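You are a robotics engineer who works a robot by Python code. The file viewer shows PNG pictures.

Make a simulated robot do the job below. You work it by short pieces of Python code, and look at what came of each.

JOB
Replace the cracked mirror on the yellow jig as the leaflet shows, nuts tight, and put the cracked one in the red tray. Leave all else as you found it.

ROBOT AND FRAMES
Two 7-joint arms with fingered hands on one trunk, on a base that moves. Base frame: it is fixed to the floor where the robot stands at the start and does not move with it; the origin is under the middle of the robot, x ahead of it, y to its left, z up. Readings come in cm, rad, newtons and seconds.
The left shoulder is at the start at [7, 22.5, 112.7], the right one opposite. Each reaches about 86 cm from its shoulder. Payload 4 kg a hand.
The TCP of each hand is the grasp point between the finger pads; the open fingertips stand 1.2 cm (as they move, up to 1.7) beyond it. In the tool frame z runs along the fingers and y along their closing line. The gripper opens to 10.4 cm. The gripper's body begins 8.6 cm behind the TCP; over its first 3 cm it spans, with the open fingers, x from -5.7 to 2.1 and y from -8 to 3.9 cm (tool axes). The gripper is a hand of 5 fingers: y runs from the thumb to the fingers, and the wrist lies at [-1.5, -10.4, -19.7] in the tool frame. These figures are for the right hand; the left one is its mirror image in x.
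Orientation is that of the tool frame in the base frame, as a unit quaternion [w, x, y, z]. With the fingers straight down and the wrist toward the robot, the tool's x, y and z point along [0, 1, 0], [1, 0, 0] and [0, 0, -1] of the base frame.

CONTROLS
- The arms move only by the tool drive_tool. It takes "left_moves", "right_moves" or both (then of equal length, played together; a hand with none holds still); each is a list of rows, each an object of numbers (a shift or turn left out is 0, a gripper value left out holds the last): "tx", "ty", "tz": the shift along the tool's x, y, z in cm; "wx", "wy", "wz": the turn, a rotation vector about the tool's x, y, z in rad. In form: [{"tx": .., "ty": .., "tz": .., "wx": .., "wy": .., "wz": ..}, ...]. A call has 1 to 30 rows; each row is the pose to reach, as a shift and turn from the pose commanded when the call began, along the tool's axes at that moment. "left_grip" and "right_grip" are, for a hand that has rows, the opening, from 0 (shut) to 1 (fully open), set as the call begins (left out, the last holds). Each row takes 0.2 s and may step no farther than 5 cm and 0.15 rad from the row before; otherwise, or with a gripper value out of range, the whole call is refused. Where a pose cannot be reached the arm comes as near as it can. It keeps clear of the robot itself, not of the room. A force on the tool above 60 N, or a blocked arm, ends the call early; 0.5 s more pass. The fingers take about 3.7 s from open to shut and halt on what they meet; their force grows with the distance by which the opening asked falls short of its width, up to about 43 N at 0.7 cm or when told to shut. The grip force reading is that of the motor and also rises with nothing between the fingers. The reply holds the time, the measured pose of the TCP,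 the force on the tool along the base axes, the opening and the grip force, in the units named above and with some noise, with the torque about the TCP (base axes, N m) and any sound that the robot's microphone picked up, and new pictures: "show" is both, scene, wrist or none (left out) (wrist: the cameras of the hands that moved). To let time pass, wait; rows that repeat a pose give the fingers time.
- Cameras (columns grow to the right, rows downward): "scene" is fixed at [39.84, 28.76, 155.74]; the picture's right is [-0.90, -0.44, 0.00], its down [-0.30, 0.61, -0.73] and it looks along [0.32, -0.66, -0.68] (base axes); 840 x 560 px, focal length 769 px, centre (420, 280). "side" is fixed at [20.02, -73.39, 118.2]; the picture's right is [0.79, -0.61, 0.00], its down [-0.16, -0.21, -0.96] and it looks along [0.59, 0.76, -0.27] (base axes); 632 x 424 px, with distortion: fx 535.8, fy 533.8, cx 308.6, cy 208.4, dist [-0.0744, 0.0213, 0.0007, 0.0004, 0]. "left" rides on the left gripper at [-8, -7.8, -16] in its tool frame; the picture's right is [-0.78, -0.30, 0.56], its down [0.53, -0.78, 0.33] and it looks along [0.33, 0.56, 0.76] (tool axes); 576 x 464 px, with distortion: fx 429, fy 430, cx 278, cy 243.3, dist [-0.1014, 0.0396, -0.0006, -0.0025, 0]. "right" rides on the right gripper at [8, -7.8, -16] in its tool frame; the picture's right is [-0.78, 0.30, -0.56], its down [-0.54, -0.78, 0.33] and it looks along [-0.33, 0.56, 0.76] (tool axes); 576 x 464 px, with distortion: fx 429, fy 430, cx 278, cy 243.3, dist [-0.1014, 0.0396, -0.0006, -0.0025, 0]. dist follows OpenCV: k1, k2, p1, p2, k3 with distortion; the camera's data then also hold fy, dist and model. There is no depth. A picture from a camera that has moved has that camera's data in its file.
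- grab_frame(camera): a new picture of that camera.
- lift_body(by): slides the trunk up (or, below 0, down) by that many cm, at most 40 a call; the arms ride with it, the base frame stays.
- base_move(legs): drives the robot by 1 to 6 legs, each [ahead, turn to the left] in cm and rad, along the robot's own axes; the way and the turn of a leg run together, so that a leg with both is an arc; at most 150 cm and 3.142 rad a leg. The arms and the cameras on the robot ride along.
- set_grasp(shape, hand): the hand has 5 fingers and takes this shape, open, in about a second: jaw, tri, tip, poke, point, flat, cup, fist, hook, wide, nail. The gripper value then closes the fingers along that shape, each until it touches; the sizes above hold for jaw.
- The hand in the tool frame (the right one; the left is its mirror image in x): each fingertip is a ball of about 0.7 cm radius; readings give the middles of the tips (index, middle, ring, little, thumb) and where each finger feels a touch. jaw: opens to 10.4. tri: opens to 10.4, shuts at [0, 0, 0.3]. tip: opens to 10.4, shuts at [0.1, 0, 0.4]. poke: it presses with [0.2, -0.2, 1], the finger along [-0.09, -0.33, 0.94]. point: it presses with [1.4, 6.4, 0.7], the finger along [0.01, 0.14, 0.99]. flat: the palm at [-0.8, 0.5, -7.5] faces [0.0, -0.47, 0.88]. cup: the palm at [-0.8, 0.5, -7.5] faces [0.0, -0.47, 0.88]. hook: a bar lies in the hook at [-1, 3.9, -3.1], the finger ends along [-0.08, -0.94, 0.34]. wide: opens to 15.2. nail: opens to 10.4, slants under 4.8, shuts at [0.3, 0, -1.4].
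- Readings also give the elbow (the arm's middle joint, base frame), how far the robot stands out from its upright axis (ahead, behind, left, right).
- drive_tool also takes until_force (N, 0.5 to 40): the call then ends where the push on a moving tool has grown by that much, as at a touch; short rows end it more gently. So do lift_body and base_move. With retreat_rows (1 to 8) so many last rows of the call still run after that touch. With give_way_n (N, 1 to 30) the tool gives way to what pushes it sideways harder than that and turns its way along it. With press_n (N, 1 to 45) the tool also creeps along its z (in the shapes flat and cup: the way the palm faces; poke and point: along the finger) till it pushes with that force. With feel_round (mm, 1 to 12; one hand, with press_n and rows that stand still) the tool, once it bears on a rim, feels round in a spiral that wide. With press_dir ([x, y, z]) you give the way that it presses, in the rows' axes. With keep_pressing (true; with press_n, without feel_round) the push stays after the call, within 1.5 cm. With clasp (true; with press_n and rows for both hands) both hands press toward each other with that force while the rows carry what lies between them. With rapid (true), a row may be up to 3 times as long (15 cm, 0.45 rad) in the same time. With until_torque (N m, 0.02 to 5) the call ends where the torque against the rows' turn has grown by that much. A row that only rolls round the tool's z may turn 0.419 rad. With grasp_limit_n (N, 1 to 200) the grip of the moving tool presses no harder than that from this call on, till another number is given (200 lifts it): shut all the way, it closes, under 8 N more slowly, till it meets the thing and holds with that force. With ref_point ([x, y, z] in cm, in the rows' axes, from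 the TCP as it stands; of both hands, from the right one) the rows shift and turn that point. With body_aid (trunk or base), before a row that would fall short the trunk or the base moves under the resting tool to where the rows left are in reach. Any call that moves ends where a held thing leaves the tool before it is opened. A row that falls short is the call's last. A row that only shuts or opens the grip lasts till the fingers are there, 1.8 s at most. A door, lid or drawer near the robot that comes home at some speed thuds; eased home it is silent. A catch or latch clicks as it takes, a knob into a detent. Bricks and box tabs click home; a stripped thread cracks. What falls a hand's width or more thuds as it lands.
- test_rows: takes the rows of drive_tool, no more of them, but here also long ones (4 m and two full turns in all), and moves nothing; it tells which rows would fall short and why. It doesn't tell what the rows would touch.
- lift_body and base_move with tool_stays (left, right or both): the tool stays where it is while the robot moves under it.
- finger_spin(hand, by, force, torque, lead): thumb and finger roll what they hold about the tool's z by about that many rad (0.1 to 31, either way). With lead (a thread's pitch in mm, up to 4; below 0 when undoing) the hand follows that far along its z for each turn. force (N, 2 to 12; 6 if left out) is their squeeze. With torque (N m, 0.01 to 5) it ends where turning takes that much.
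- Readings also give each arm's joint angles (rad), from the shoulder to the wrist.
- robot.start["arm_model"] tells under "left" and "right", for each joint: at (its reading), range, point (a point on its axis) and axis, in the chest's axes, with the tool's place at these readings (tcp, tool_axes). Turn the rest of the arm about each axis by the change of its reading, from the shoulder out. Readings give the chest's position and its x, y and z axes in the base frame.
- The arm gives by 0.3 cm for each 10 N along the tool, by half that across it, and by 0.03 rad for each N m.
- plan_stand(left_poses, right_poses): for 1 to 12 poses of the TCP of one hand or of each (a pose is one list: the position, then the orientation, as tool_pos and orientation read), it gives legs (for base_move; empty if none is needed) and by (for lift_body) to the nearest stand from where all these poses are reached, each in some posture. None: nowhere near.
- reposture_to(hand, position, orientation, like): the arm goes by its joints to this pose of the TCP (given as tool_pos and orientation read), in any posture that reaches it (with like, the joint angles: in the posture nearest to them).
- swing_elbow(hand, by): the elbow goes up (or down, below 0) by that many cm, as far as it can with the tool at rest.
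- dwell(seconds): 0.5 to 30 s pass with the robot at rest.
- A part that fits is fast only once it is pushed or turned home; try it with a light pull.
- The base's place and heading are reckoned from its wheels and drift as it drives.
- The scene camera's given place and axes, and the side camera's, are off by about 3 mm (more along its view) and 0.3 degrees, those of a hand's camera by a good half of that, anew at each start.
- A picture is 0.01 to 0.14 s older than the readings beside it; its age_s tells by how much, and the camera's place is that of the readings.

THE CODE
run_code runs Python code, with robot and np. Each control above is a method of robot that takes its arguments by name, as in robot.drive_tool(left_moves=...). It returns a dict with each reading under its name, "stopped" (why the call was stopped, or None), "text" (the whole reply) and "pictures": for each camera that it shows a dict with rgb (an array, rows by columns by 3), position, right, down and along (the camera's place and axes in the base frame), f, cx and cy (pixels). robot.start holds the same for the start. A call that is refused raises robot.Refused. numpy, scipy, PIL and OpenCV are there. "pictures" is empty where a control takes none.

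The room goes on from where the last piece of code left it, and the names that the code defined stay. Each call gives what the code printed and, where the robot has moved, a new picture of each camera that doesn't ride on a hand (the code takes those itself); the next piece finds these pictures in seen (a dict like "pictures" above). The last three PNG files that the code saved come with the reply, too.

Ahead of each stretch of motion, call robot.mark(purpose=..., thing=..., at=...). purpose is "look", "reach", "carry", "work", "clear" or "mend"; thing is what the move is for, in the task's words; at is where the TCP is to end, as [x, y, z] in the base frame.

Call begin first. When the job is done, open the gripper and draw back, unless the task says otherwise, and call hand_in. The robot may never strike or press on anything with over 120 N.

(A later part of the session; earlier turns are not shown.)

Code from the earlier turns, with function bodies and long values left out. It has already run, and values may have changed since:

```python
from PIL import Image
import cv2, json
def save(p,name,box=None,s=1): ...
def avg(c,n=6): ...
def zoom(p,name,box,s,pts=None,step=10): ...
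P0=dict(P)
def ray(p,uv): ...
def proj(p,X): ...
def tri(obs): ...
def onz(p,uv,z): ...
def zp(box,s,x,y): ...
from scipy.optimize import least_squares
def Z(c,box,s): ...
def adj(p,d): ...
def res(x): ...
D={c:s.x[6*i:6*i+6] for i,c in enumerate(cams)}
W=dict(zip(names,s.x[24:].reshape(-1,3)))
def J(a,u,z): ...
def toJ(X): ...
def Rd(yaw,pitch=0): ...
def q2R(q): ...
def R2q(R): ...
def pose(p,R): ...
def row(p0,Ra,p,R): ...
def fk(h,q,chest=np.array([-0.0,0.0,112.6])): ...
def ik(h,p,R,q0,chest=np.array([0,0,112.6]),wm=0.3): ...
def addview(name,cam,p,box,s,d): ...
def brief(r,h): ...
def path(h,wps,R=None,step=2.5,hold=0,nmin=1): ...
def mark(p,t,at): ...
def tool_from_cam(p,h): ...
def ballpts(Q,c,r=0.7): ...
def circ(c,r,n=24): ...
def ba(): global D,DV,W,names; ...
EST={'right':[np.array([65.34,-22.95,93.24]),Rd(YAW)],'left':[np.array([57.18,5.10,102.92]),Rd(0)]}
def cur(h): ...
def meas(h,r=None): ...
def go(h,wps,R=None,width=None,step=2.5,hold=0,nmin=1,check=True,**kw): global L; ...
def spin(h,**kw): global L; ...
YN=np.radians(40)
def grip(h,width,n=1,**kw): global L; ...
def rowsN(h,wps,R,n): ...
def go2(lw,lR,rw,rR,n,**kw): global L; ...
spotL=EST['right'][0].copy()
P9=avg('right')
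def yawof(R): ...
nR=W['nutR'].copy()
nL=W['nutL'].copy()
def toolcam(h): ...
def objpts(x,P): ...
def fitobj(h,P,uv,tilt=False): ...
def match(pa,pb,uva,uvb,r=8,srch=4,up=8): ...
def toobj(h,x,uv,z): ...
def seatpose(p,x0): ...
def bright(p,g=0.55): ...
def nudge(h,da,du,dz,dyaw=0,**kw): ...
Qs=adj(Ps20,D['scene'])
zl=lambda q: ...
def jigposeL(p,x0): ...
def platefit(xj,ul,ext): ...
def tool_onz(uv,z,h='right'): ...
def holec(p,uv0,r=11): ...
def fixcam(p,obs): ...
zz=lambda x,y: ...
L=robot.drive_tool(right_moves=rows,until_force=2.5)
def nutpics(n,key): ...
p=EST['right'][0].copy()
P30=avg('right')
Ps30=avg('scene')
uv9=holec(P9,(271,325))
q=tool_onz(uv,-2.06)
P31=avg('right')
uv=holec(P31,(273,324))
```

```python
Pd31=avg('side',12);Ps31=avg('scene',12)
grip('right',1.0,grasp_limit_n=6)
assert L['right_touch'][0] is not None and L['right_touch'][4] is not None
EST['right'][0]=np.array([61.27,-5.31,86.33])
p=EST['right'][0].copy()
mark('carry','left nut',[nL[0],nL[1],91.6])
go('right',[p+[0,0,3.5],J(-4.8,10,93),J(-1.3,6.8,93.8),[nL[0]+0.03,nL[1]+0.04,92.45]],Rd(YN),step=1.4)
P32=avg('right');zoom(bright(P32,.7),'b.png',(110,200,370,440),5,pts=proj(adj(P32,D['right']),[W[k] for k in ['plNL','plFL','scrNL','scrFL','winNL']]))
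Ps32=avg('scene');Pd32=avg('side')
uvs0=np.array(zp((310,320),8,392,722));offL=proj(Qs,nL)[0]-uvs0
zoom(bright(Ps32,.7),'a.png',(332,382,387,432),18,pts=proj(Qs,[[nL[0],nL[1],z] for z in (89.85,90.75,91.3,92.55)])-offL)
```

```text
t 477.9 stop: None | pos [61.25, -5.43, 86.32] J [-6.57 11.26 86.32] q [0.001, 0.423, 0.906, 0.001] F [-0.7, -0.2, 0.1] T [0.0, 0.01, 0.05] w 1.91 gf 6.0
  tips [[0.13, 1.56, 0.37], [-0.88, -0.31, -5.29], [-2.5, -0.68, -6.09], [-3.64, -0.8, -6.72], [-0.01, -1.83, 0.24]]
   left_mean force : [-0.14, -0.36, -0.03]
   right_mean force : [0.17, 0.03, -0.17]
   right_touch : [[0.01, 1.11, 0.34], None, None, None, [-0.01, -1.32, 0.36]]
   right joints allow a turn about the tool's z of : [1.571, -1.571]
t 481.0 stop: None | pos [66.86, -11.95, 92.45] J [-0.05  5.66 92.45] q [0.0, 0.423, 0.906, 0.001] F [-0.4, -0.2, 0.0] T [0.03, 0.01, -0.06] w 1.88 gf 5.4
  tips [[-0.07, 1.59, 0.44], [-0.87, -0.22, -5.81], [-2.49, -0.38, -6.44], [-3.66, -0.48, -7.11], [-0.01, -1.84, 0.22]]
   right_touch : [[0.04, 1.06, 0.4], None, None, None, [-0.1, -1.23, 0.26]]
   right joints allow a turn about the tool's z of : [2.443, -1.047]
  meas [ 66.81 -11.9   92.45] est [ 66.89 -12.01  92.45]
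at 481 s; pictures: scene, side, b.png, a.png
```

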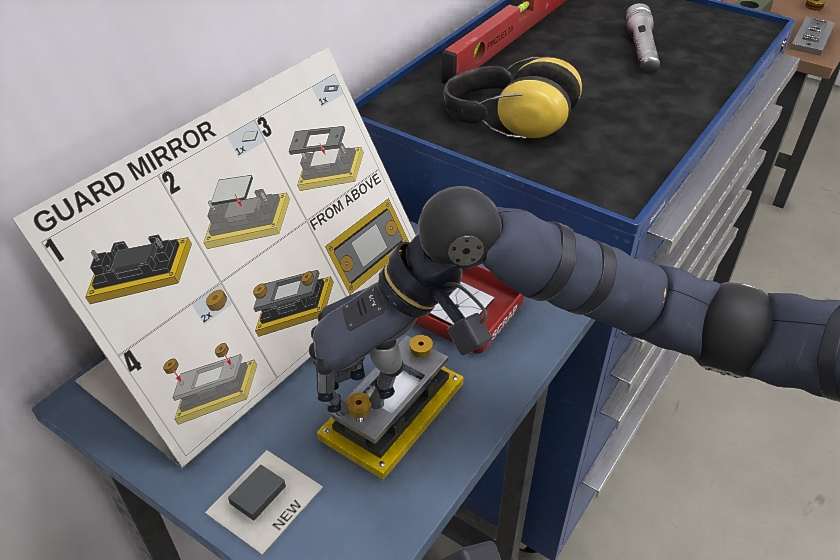

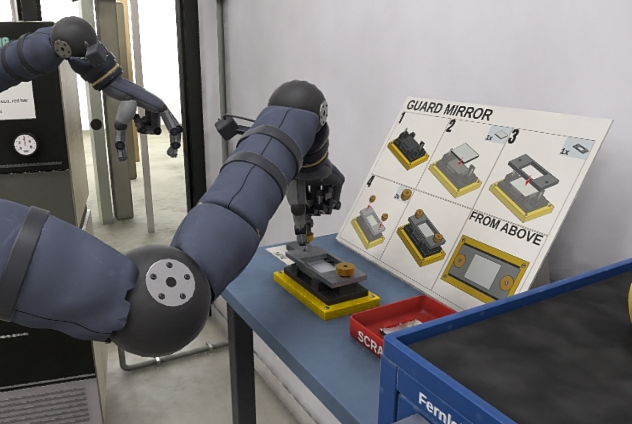

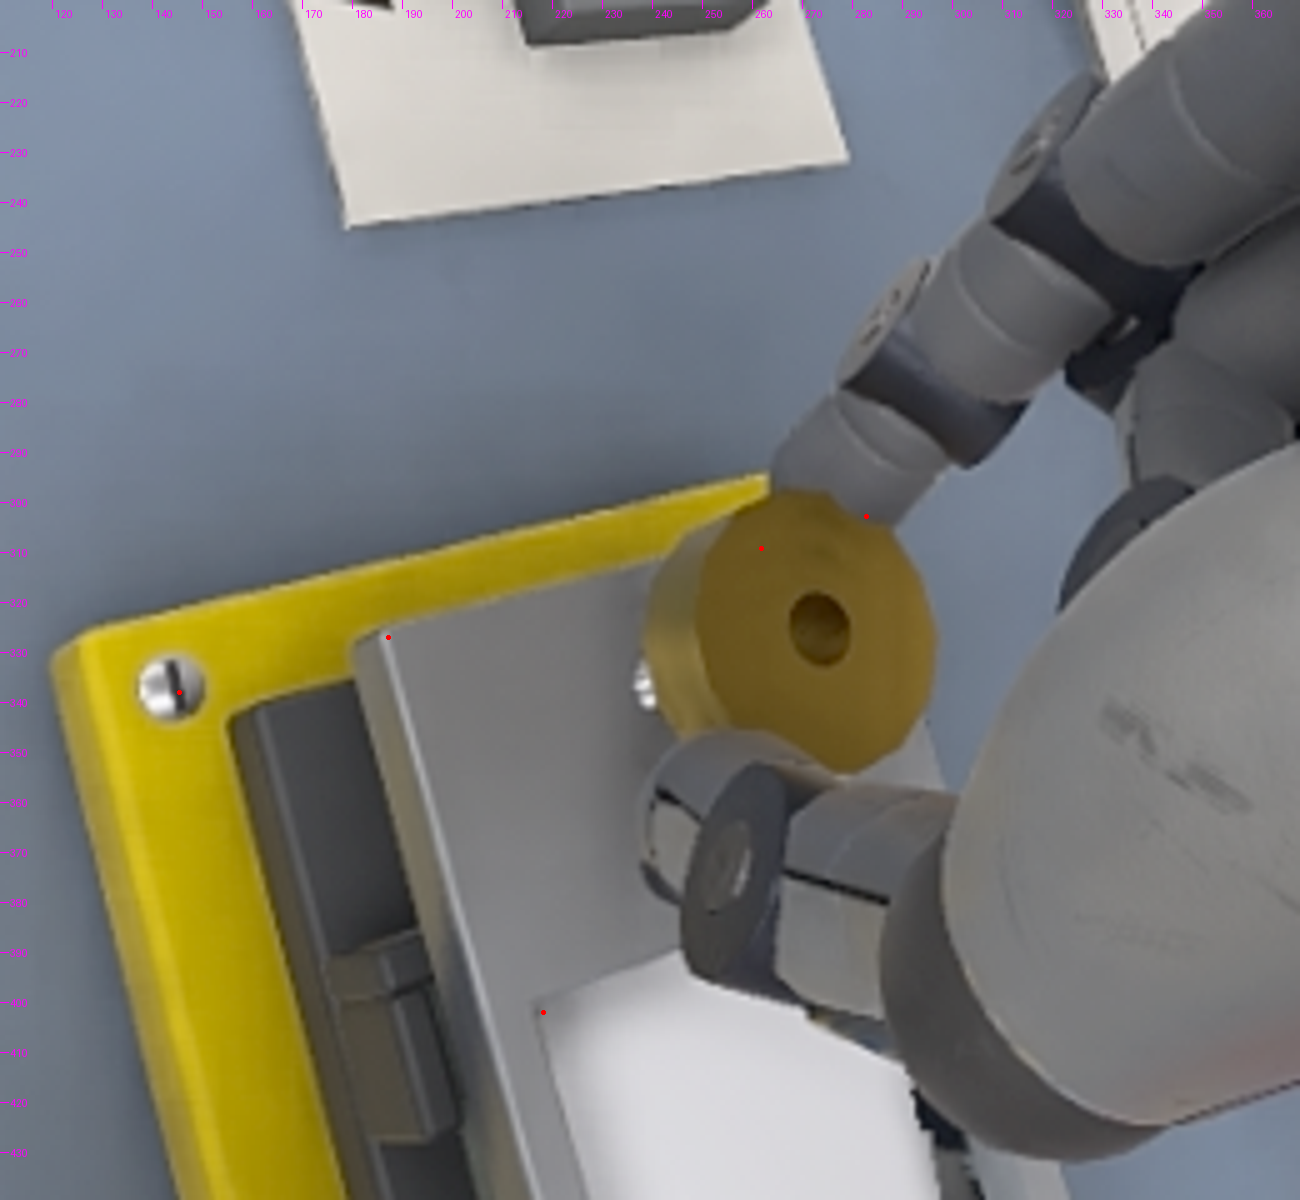

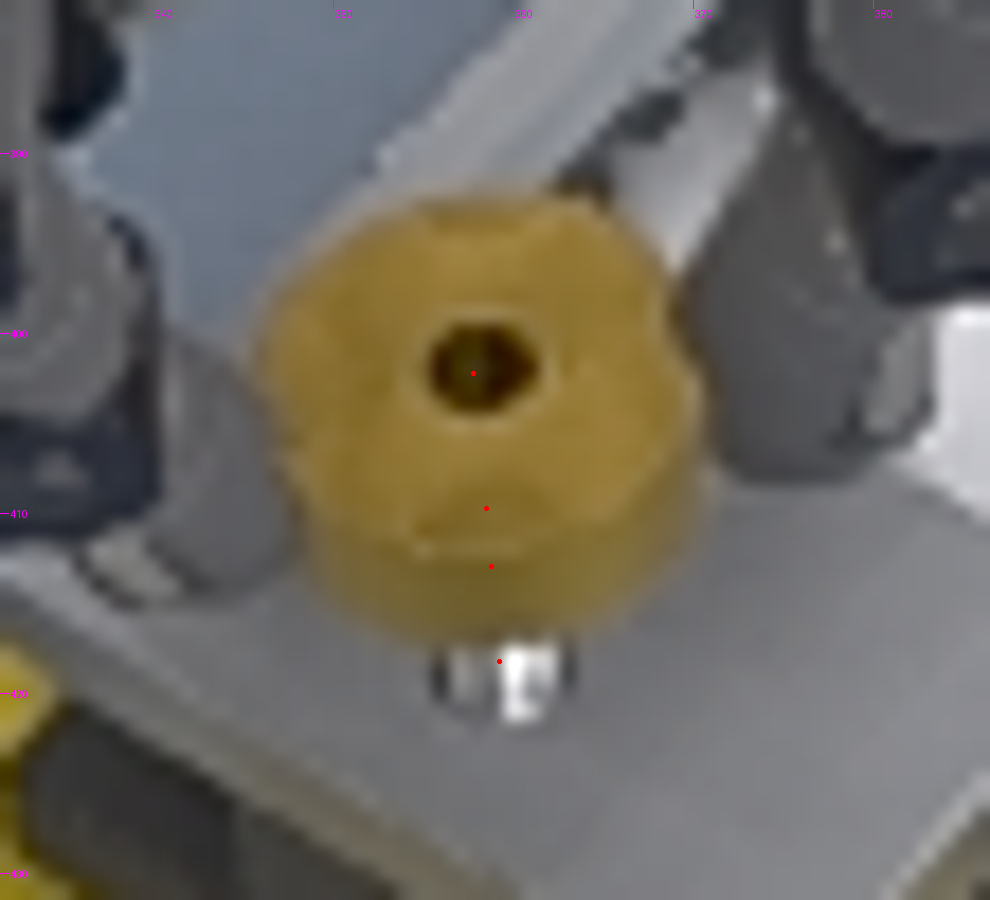

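```python
Q=fixcam(P32,[(W['scrNL'],zz(172,687),0.7),(W['plNL'],zz(381,628),1.2),(W['winNL'],zz(533,1004),1.2),(W['cardNR'],zz(346,229),1),(W['cardFR'],zz(851,161),1)])
uvr=holec(P32,(273.5,325));uvs=np.array(zp((332,382),18,482,367))
X,e=tri([(Q,uvr),(Qs,uvs+offL)]);print(uvr,X,e,X-nL)
d=np.r_[(nL-X)[:2],0]*0.85
assert np.abs(d).max()<0.2
p,R=cur('right')
rows=[row(p,R,p+d+[0,0,-z],R) for z in (0.08,0.18,0.3,0.42,0.54,0.66,0.78,0.9,1.02,1.14,1.26,1.36)]
L=robot.drive_tool(right_moves=rows,until_force=2.5);brief(L,'right')
EST['right']=[meas('right'),R];print(EST['right'][0])
N3=nutpics(nL,'nutL')
```

```text
cam shift [ 0.04 -0.08  0.05] [-0.2  0.  -0.3  0.6  0.2  0.4  1.2 -0.5  0.2 -0.2  0.5 -1.   0.6]
[273.426 325.163] [ 66.78 -12.03  92.68] [array([0.2, 0. ]), array([0.1, 0. ])] [-0.079  0.015  1.38 ]
t 483.8 stop: stopped in row 12 (right hand): the force on the tool changed by as much as was asked; the commanded pose now lies on the row's line, as far along as the tool got | pos [66.87, -11.99, 91.47] J [-0.03  5.62 91.47] q [0.001, 0.423, 0.906, 0.001] F [0.8, -0.4, 1.1] T [0.02, -0.02, -0.01] w 1.87 gf 6.5
  tips [[-0.07, 1.59, 0.44], [-0.87, -0.22, -5.81], [-2.49, -0.38, -6.44], [-3.66, -0.48, -7.11], [-0.01, -1.84, 0.22]]
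   right_touch : [[0.01, 1.08, 0.4], None, None, None, [0.02, -1.34, 0.32]]
   right joints allow a turn about the tool's z of : [1.745, -1.047]
   stopped in row 12 (right hand) : the force on the tool changed by as much as was asked; the commanded pose now lies on the row's line, as far along as the tool got
[ 66.864 -11.96   91.506]
at 484 s; pictures: scene, side, a.png, b.png, c.png
```

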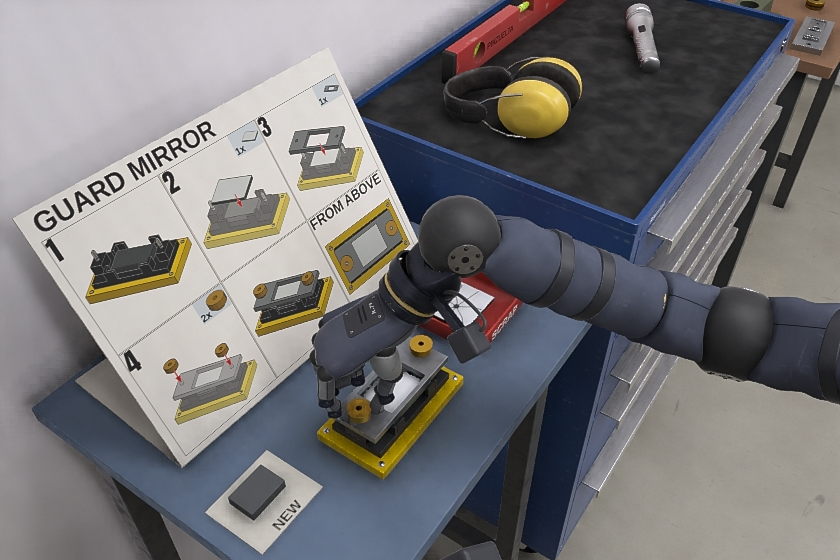

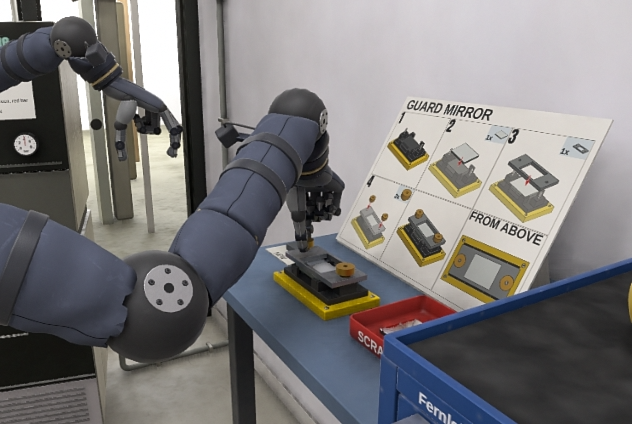

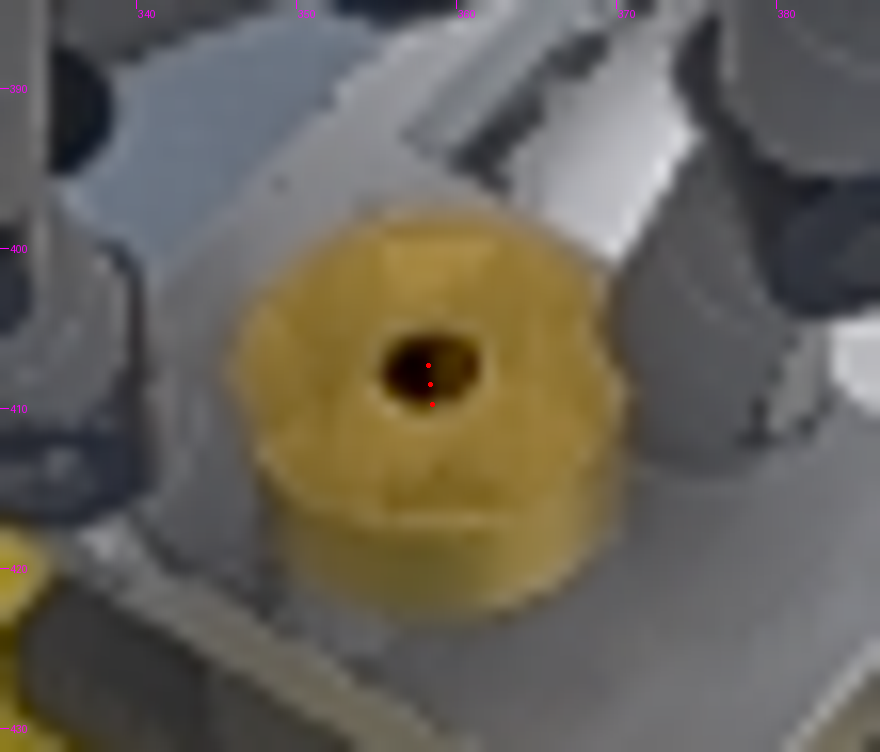

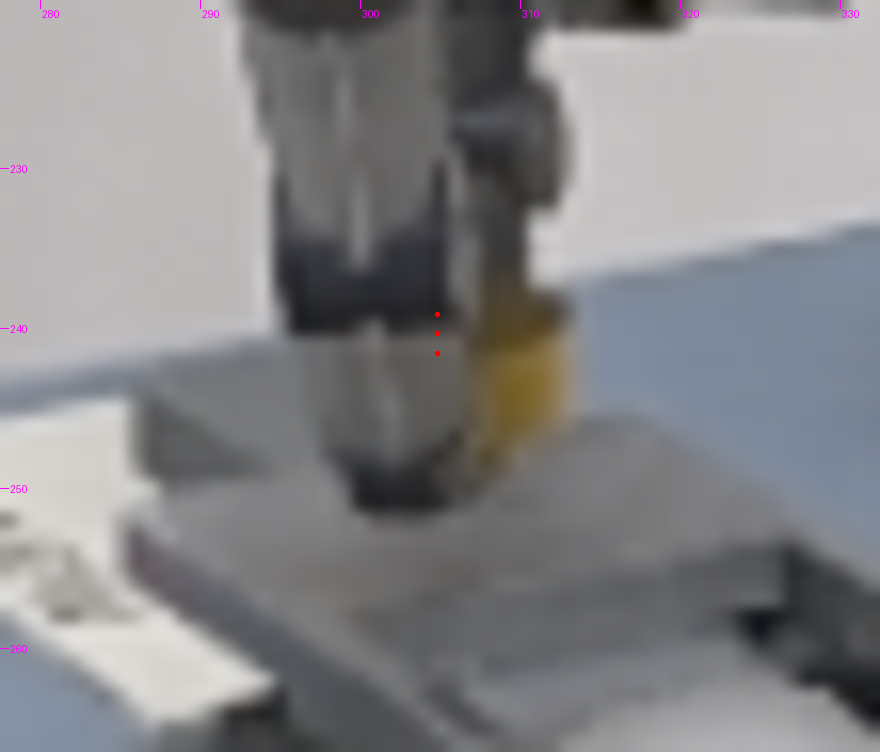

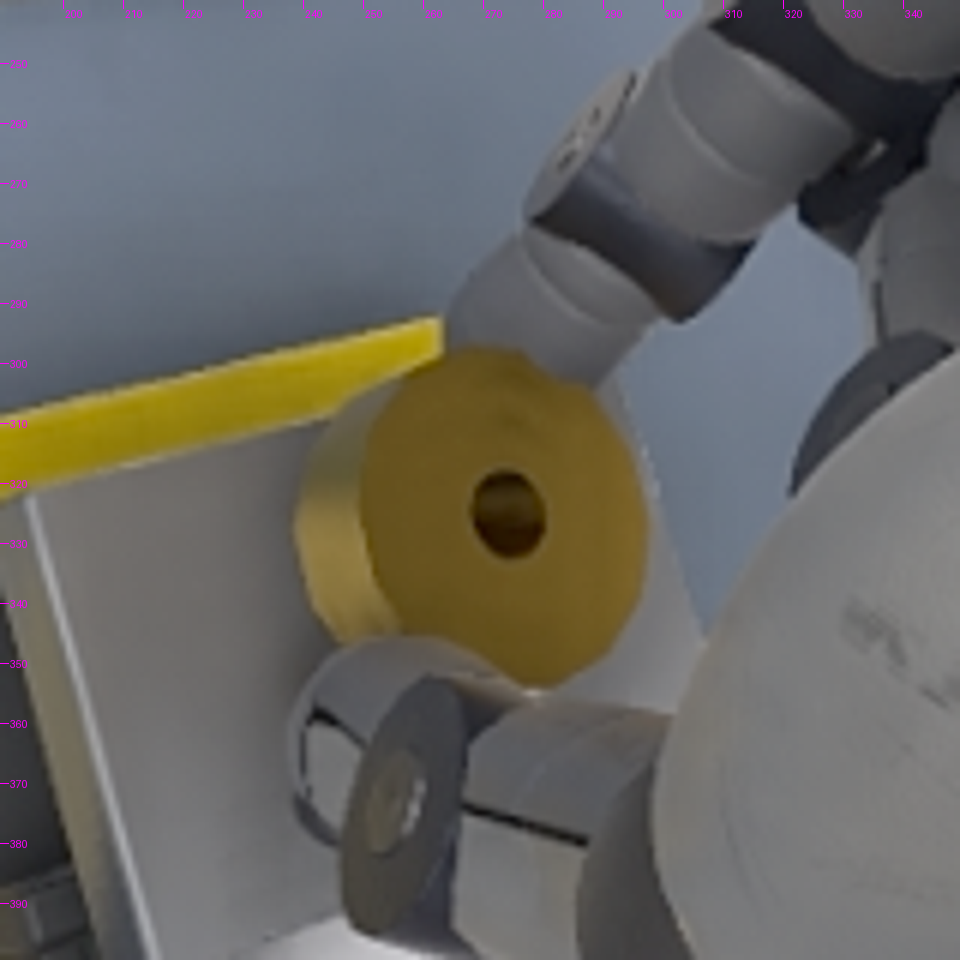

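```python
mark('work','left nut',[nL[0],nL[1],91.25])
spin('right',by=31,force=8,lead=0.6,torque=0.15)
N4=nutpics(nL,'nutL')
```

```text
t 543.1 stop: None | pos [66.87, -12.02, 91.29] J [-0.03  5.59 91.29] q [0.001, 0.423, 0.906, 0.001] F [0.1, 0.7, 0.4] T [-0.01, 0.02, 0.01] w 2.61 gf 0.2
  tips [[0.03, 2.0, 0.49], [-0.87, -0.2, -4.98], [-2.47, -0.57, -5.91], [-3.61, -0.71, -6.56], [0.03, -2.33, 0.27]]
   fingers rolled : 21.712
   strokes : 30
  elbow [34.72, -32.6, 97.95] [1.023, 0.347, -0.613, 1.328, 0.904, -1.412, -0.159]
  meas [ 66.93 -11.99  91.29] yaw 39.9 z [ 0.003  0.001 -1.   ]
at 543 s; pictures: scene, side, a.png, b.png, c.png
```

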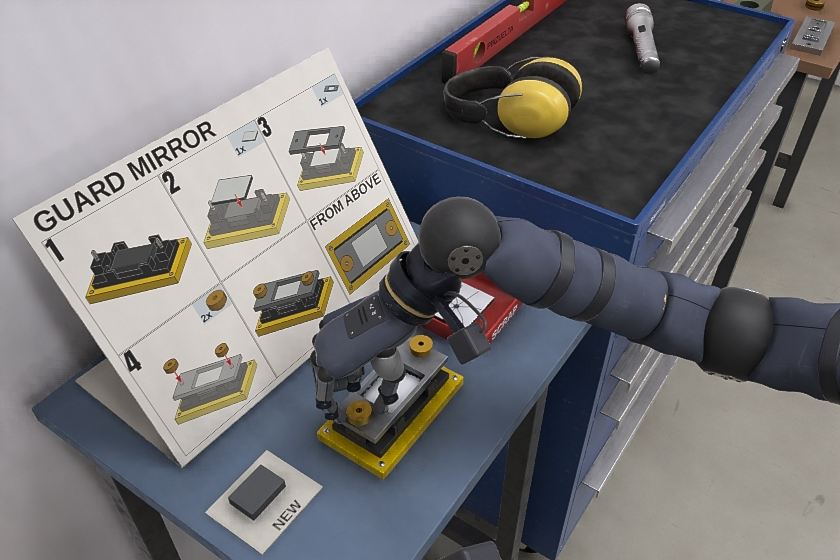

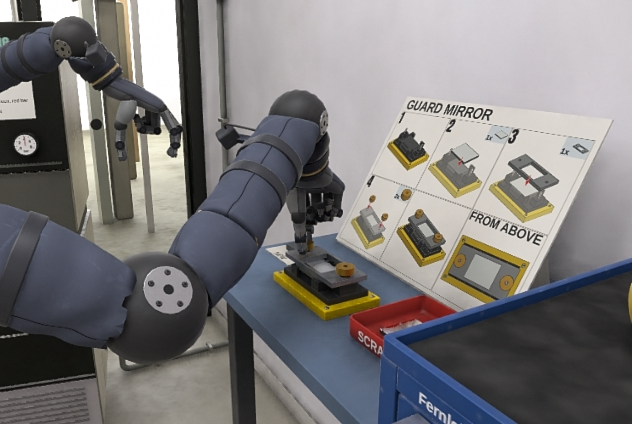

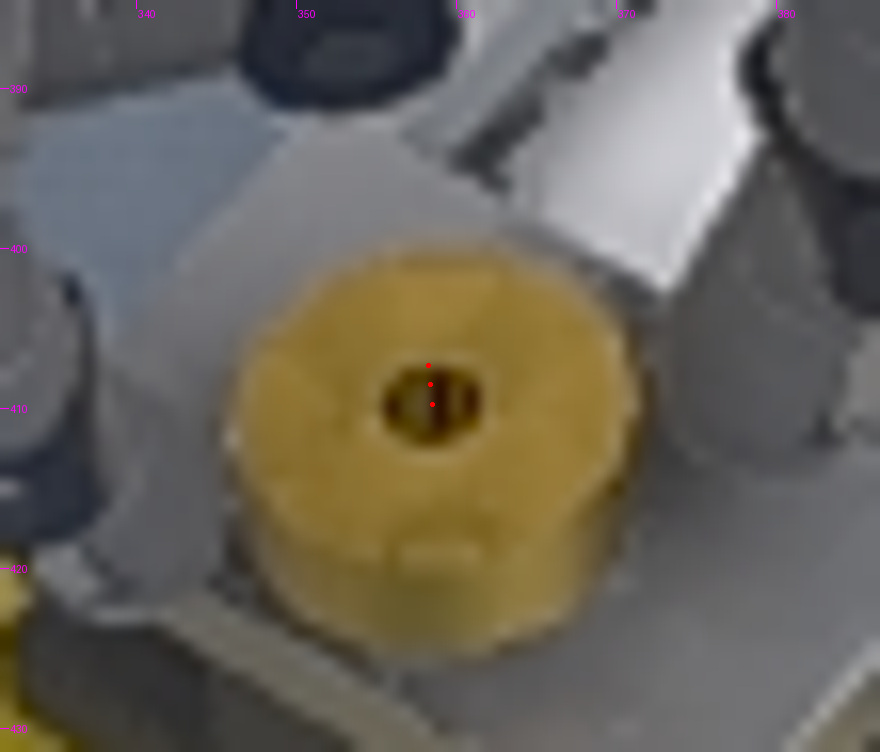

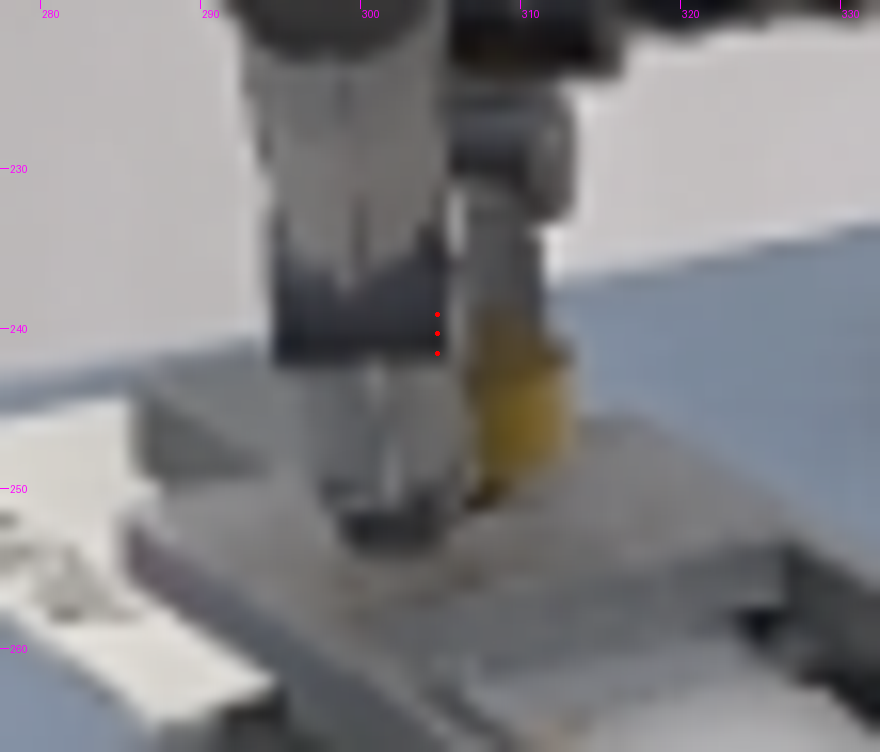

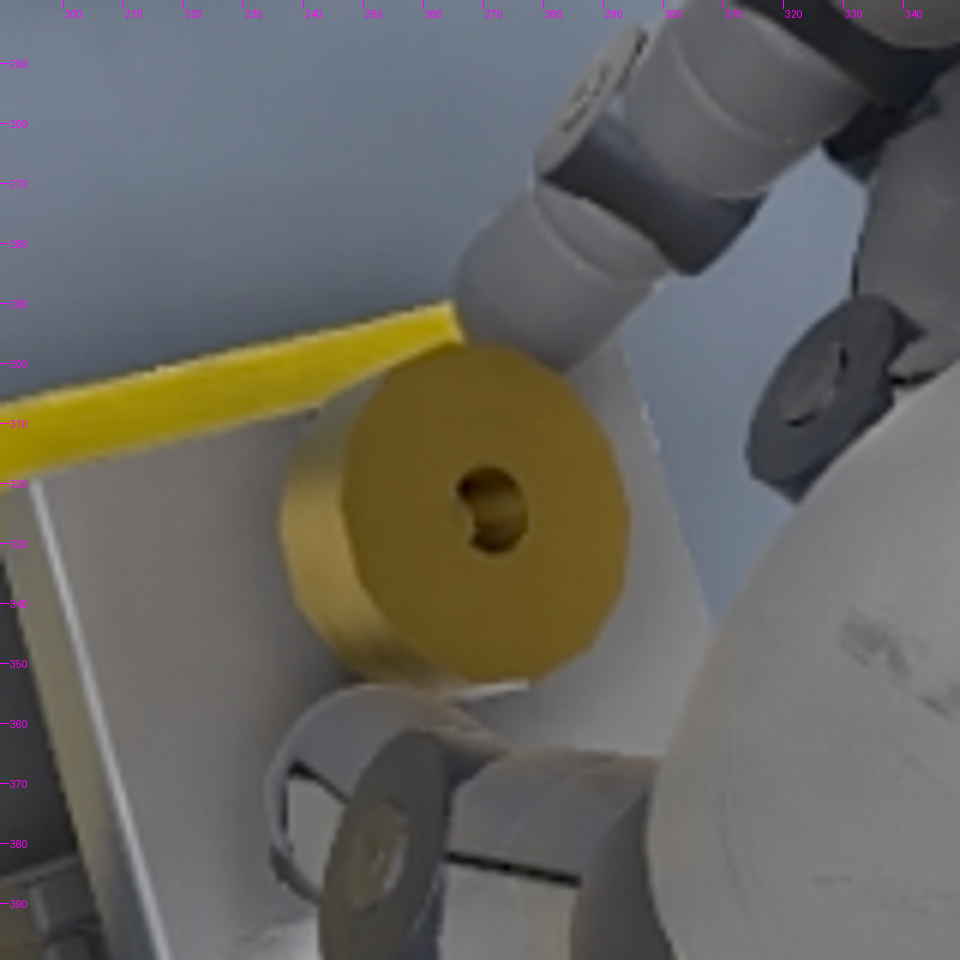

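```python
spin('right',by=12,force=8,lead=0.3,torque=0.25)
print(L['text'][-200:])
N5=nutpics(nL,'nutL')
```

```text
t 607.1 stop: the twist at the wrist rose to the torque asked for | pos [65.72, -11.99, 90.91] J [-1.17  5.45 90.91] q [0.008, 0.836, 0.549, 0.001] F [0.5, -0.4, 0.5] T [-0.02, -0.06, -0.02] w 5.86 gf 0.1
  tips [[0.03, 4.08, 0.42], [-0.87, -0.31, -4.82], [-2.53, -0.68, -5.57], [-3.71, -0.78, -6.15], [0.0, -3.11, 0.26]]
   left_mean force : [-0.08, 0.01, 0.3]
   right_mean force : [-0.03, -0.04, 0.9]
   right_touch : [[-0.29, 4.34, 1.17], None, None, None, None]
   fingers rolled : 6.528
   strokes : 11
  elbow [34.46, -26.53, 95.07] [0.951, 0.159, -0.654, 1.471, 0.117, -1.791, 0.918]
  meas [ 65.74 -11.96  90.91] yaw -23.4 z [ 0.01  -0.012 -1.   ]
tion: [-0.02, 0.08, 112.85]
chest axes: [[1.0, 0.0, -0.0001], [0.0, 1.0, -0.0001], [0.0001, 0.0001, 1.0]]
fingers rolled: 6.528
strokes: 11
stopped: the twist at the wrist rose to the torque asked for
at 610 s; pictures: scene, side, a.png, b.png, c.png
```

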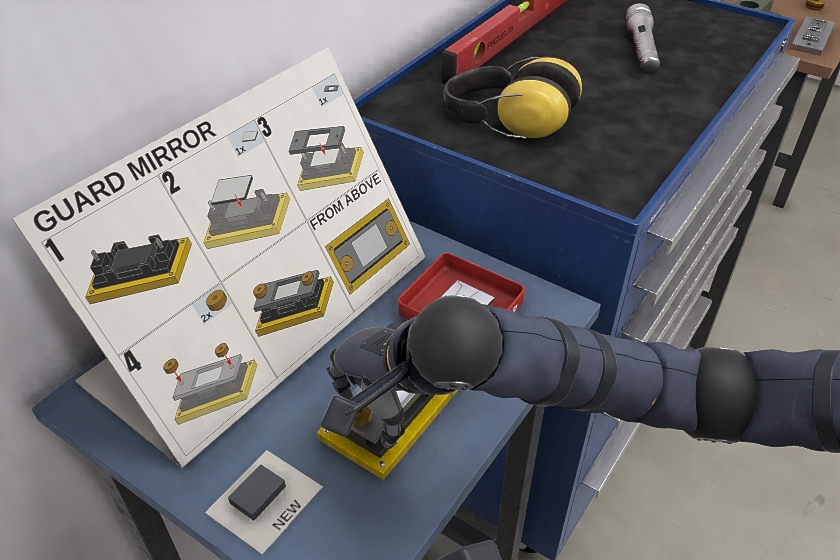

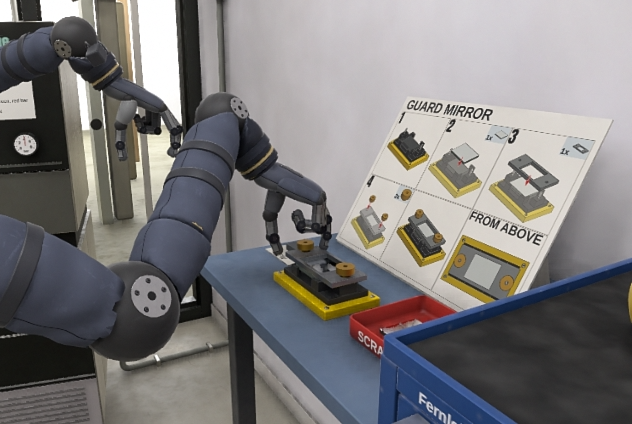

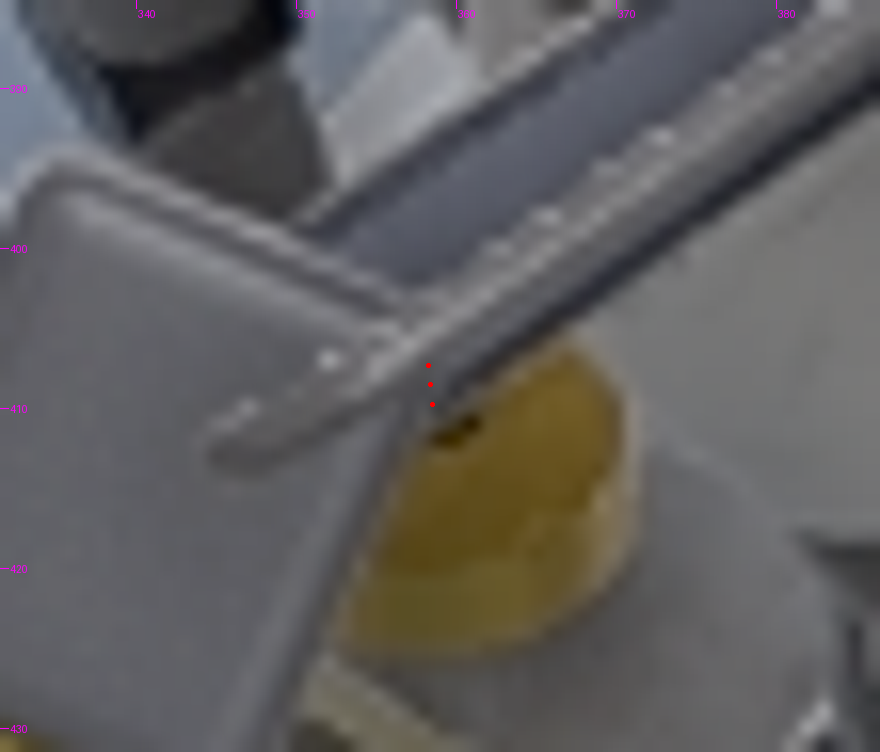

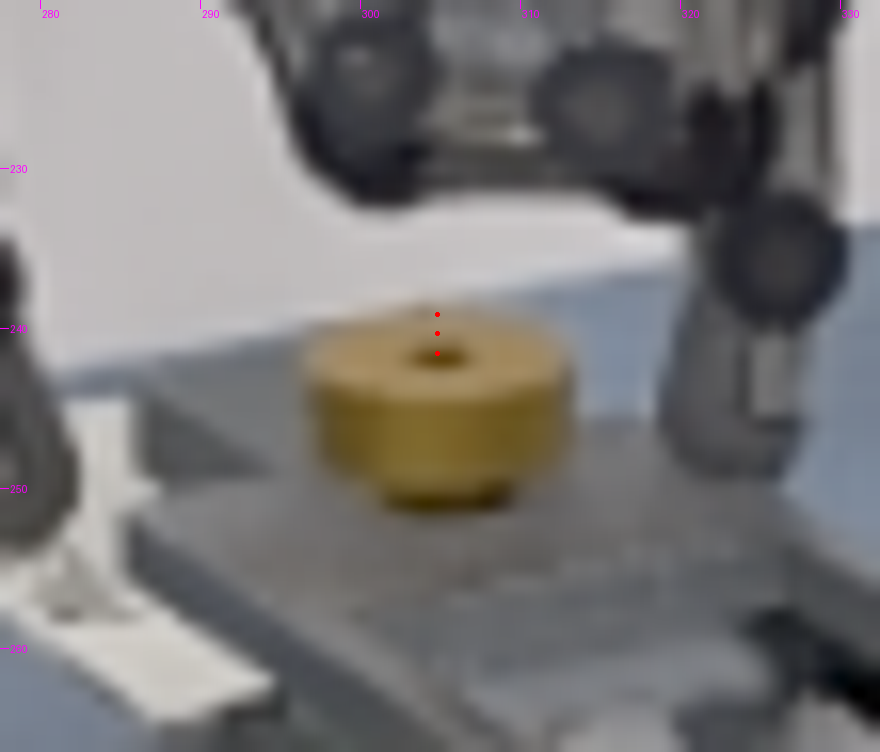

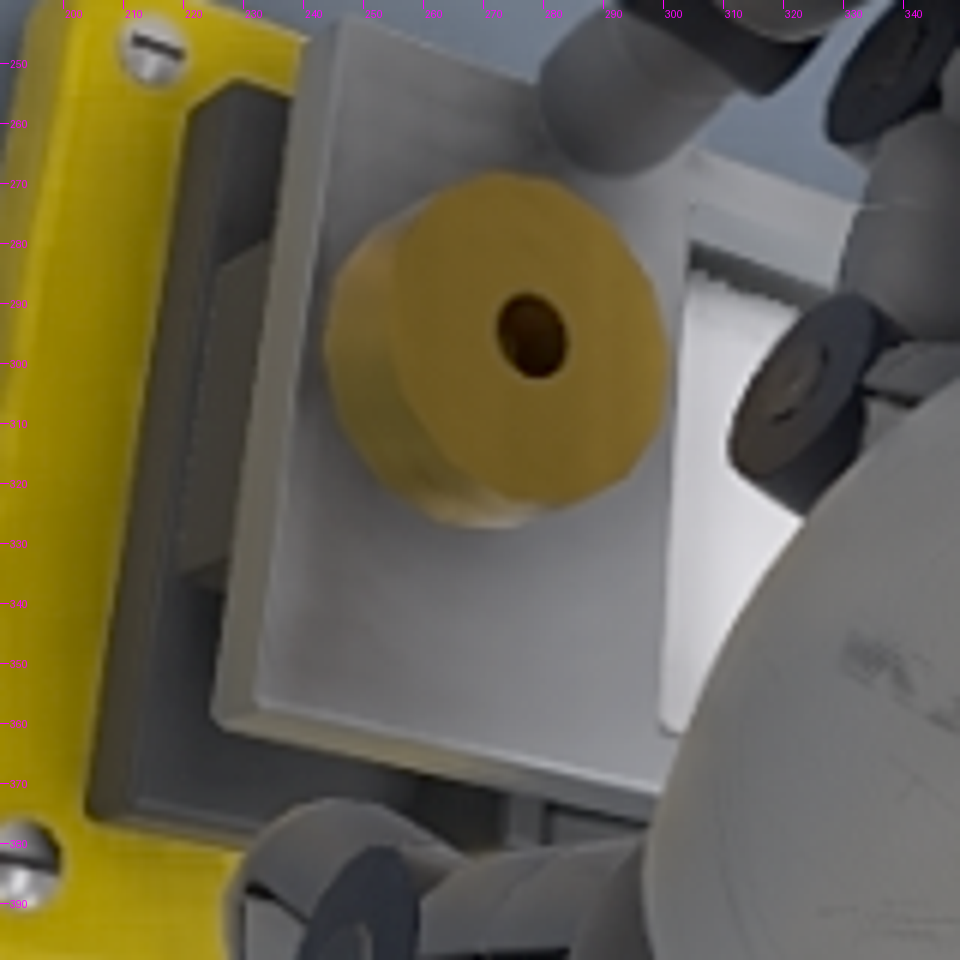

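```python
Pd33=avg('side',16)
def brass(p):
    a=p['rgb'].astype(np.float32);return (a[...,0]-a[...,2])/(a[...,0]+a[...,2]+10)
def shift(pa,pb,c,rx=7,ry=9):
    A_=brass(pa);B_=brass(pb);yy,xx=np.mgrid[-ry:ry+1,-rx:rx+1].astype(np.float32)
    from scipy.ndimage import map_coordinates as mc
    a=mc(A_,[yy+c[1],xx+c[0]],order=3)
    def f(x): return (x[2]*mc(B_,[yy+c[1]+x[1],xx+c[0]+x[0]],order=3)+x[3]-a).ravel()
    return least_squares(f,[0,0,1,0],diff_step=None,x_scale=1,jac=lambda x:np.array([(f(x+e*0.02)-f(x-e*0.02))/0.04 for e in np.eye(4)]).T).x
print('R',shift(P0['side'],Pd33,(345,269)),shift(P0['side'],Pd31,(345,269)))
print('L',shift(P0['side'],Pd33,(305,245),6,8))
print('ref',shift(P0['side'],Pd33,(325,314)),shift(P0['side'],Pd33,(374,299)))
ims=[]
for c in [(345,269),(305,245)]:
    ims.append(np.hstack([cv2.resize(bright(p,.7)['rgb'][c[1]-14:c[1]+15,c[0]-15:c[0]+16],None,fx=16,fy=16,interpolation=cv2.INTER_CUBIC) for p in (P0['side'],Pd33)]))
Image.fromarray(np.vstack(ims)).save('a.png')
zoom(bright(N5[0],.7),'b.png',(100,150,450,464),3.5)
```

```text
R [-0.051  0.088  1.036 -0.008] [0.037 0.033 1.    0.008]
L [0.136 0.128 0.979 0.002]
ref [ 0.021  0.009  1.001 -0.001] [0.031 0.036 0.995 0.001]
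at 614 s; pictures: a.png, b.png
```

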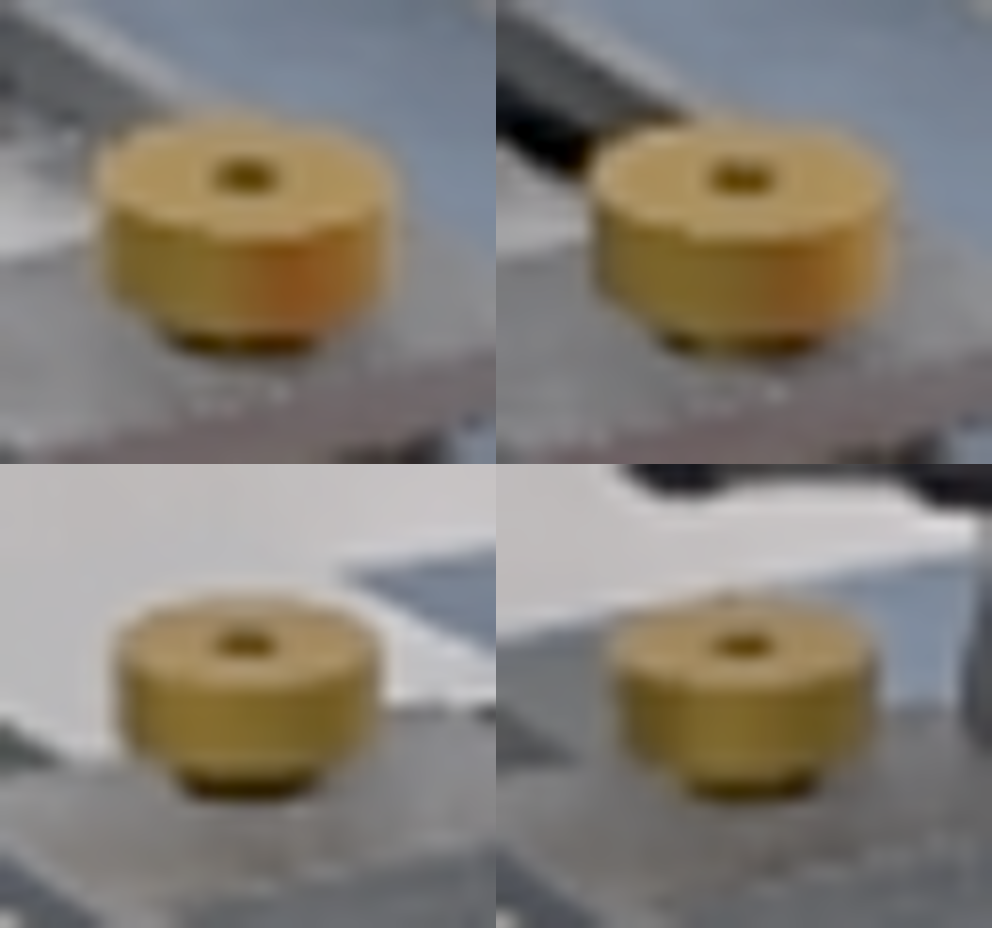

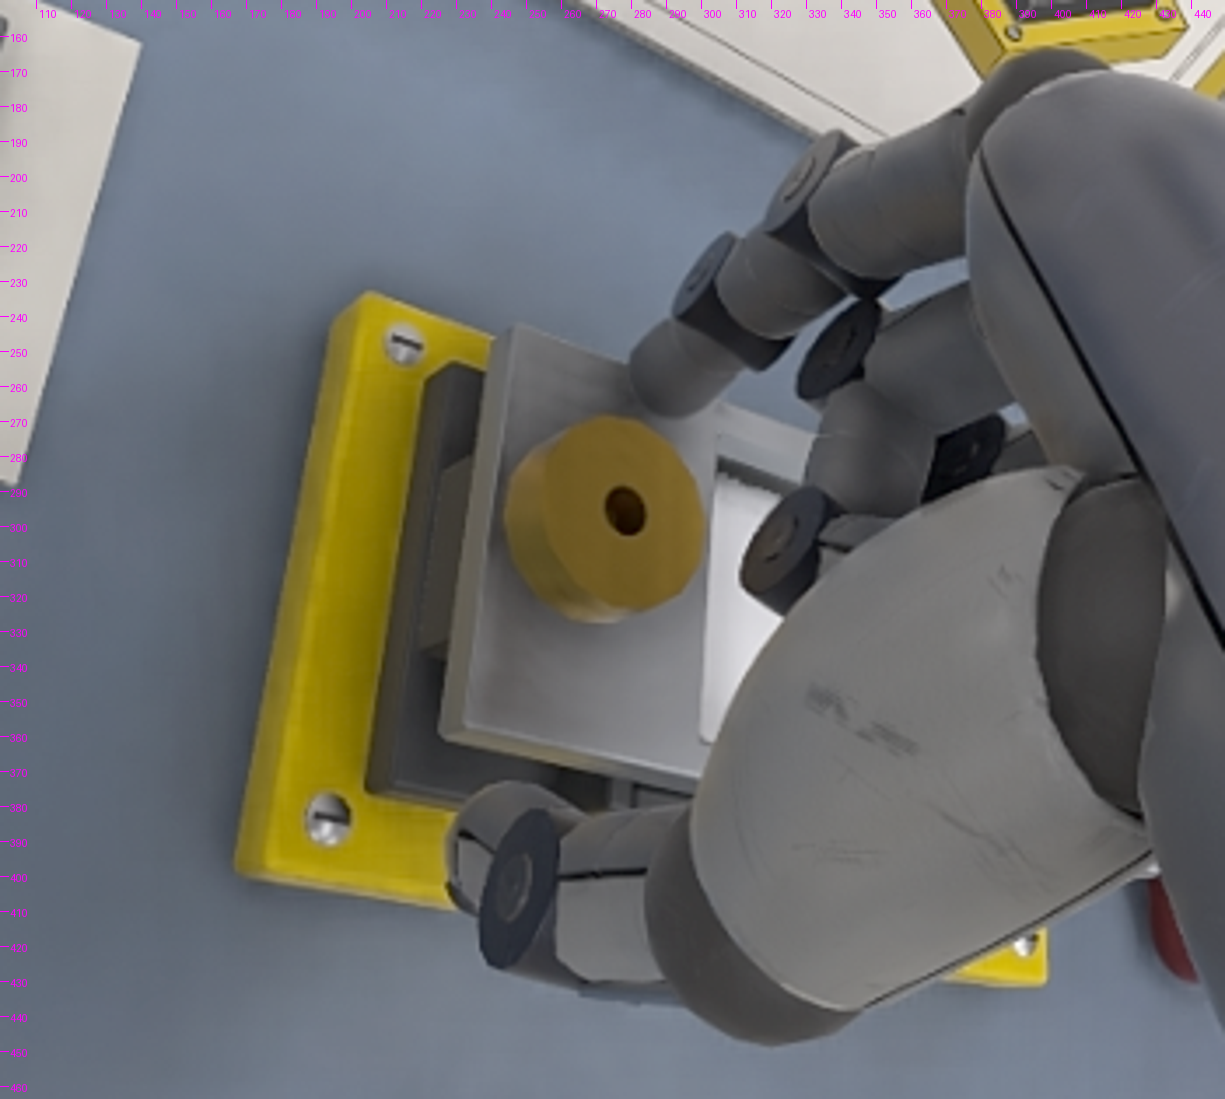

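```python
Pn=avg('right');zoom(bright(Pn,.7),'a.png',(100,150,450,464),3)
EST['right'][0]=meas('right');p=EST['right'][0].copy();print(p)
tg=np.array([nL[0]+0.06,nL[1]+0.03,91.27])
mark('reach','left nut',tg)
go('right',[p+[0.15,0,0.45],tg],Rd(np.radians(0)),width=4.6,step=0.5,grasp_limit_n=13)
Pn=avg('right');zoom(bright(Pn,.7),'b.png',(190,240,350,400),6)
print(L['right_joint angles'],L['right_elbow'])
```

```text
[ 65.625 -11.934  90.923]
t 618.5 stop: None | pos [66.91, -12.1, 91.2] J [ 0.03  5.52 91.2 ] q [0.001, 0.707, 0.707, 0.0] F [0.3, -0.7, 0.1] T [0.01, 0.01, -0.01] w 4.54 gf 0.0
  tips [[-0.07, 3.01, 0.38], [-0.94, -0.44, -4.72], [-2.52, -0.67, -5.51], [-3.71, -0.78, -6.15], [0.0, -3.11, 0.26]]
   right joints allow a turn about the tool's z of : [1.745, -1.745]
  meas [ 66.91 -12.06  91.19] est [ 66.92 -12.02  91.27]
[0.979, 0.269, -0.654, 1.466, 0.41, -1.58, 0.588] [34.84, -30.36, 96.54]
at 618 s; pictures: scene, side, a.png, b.png
```

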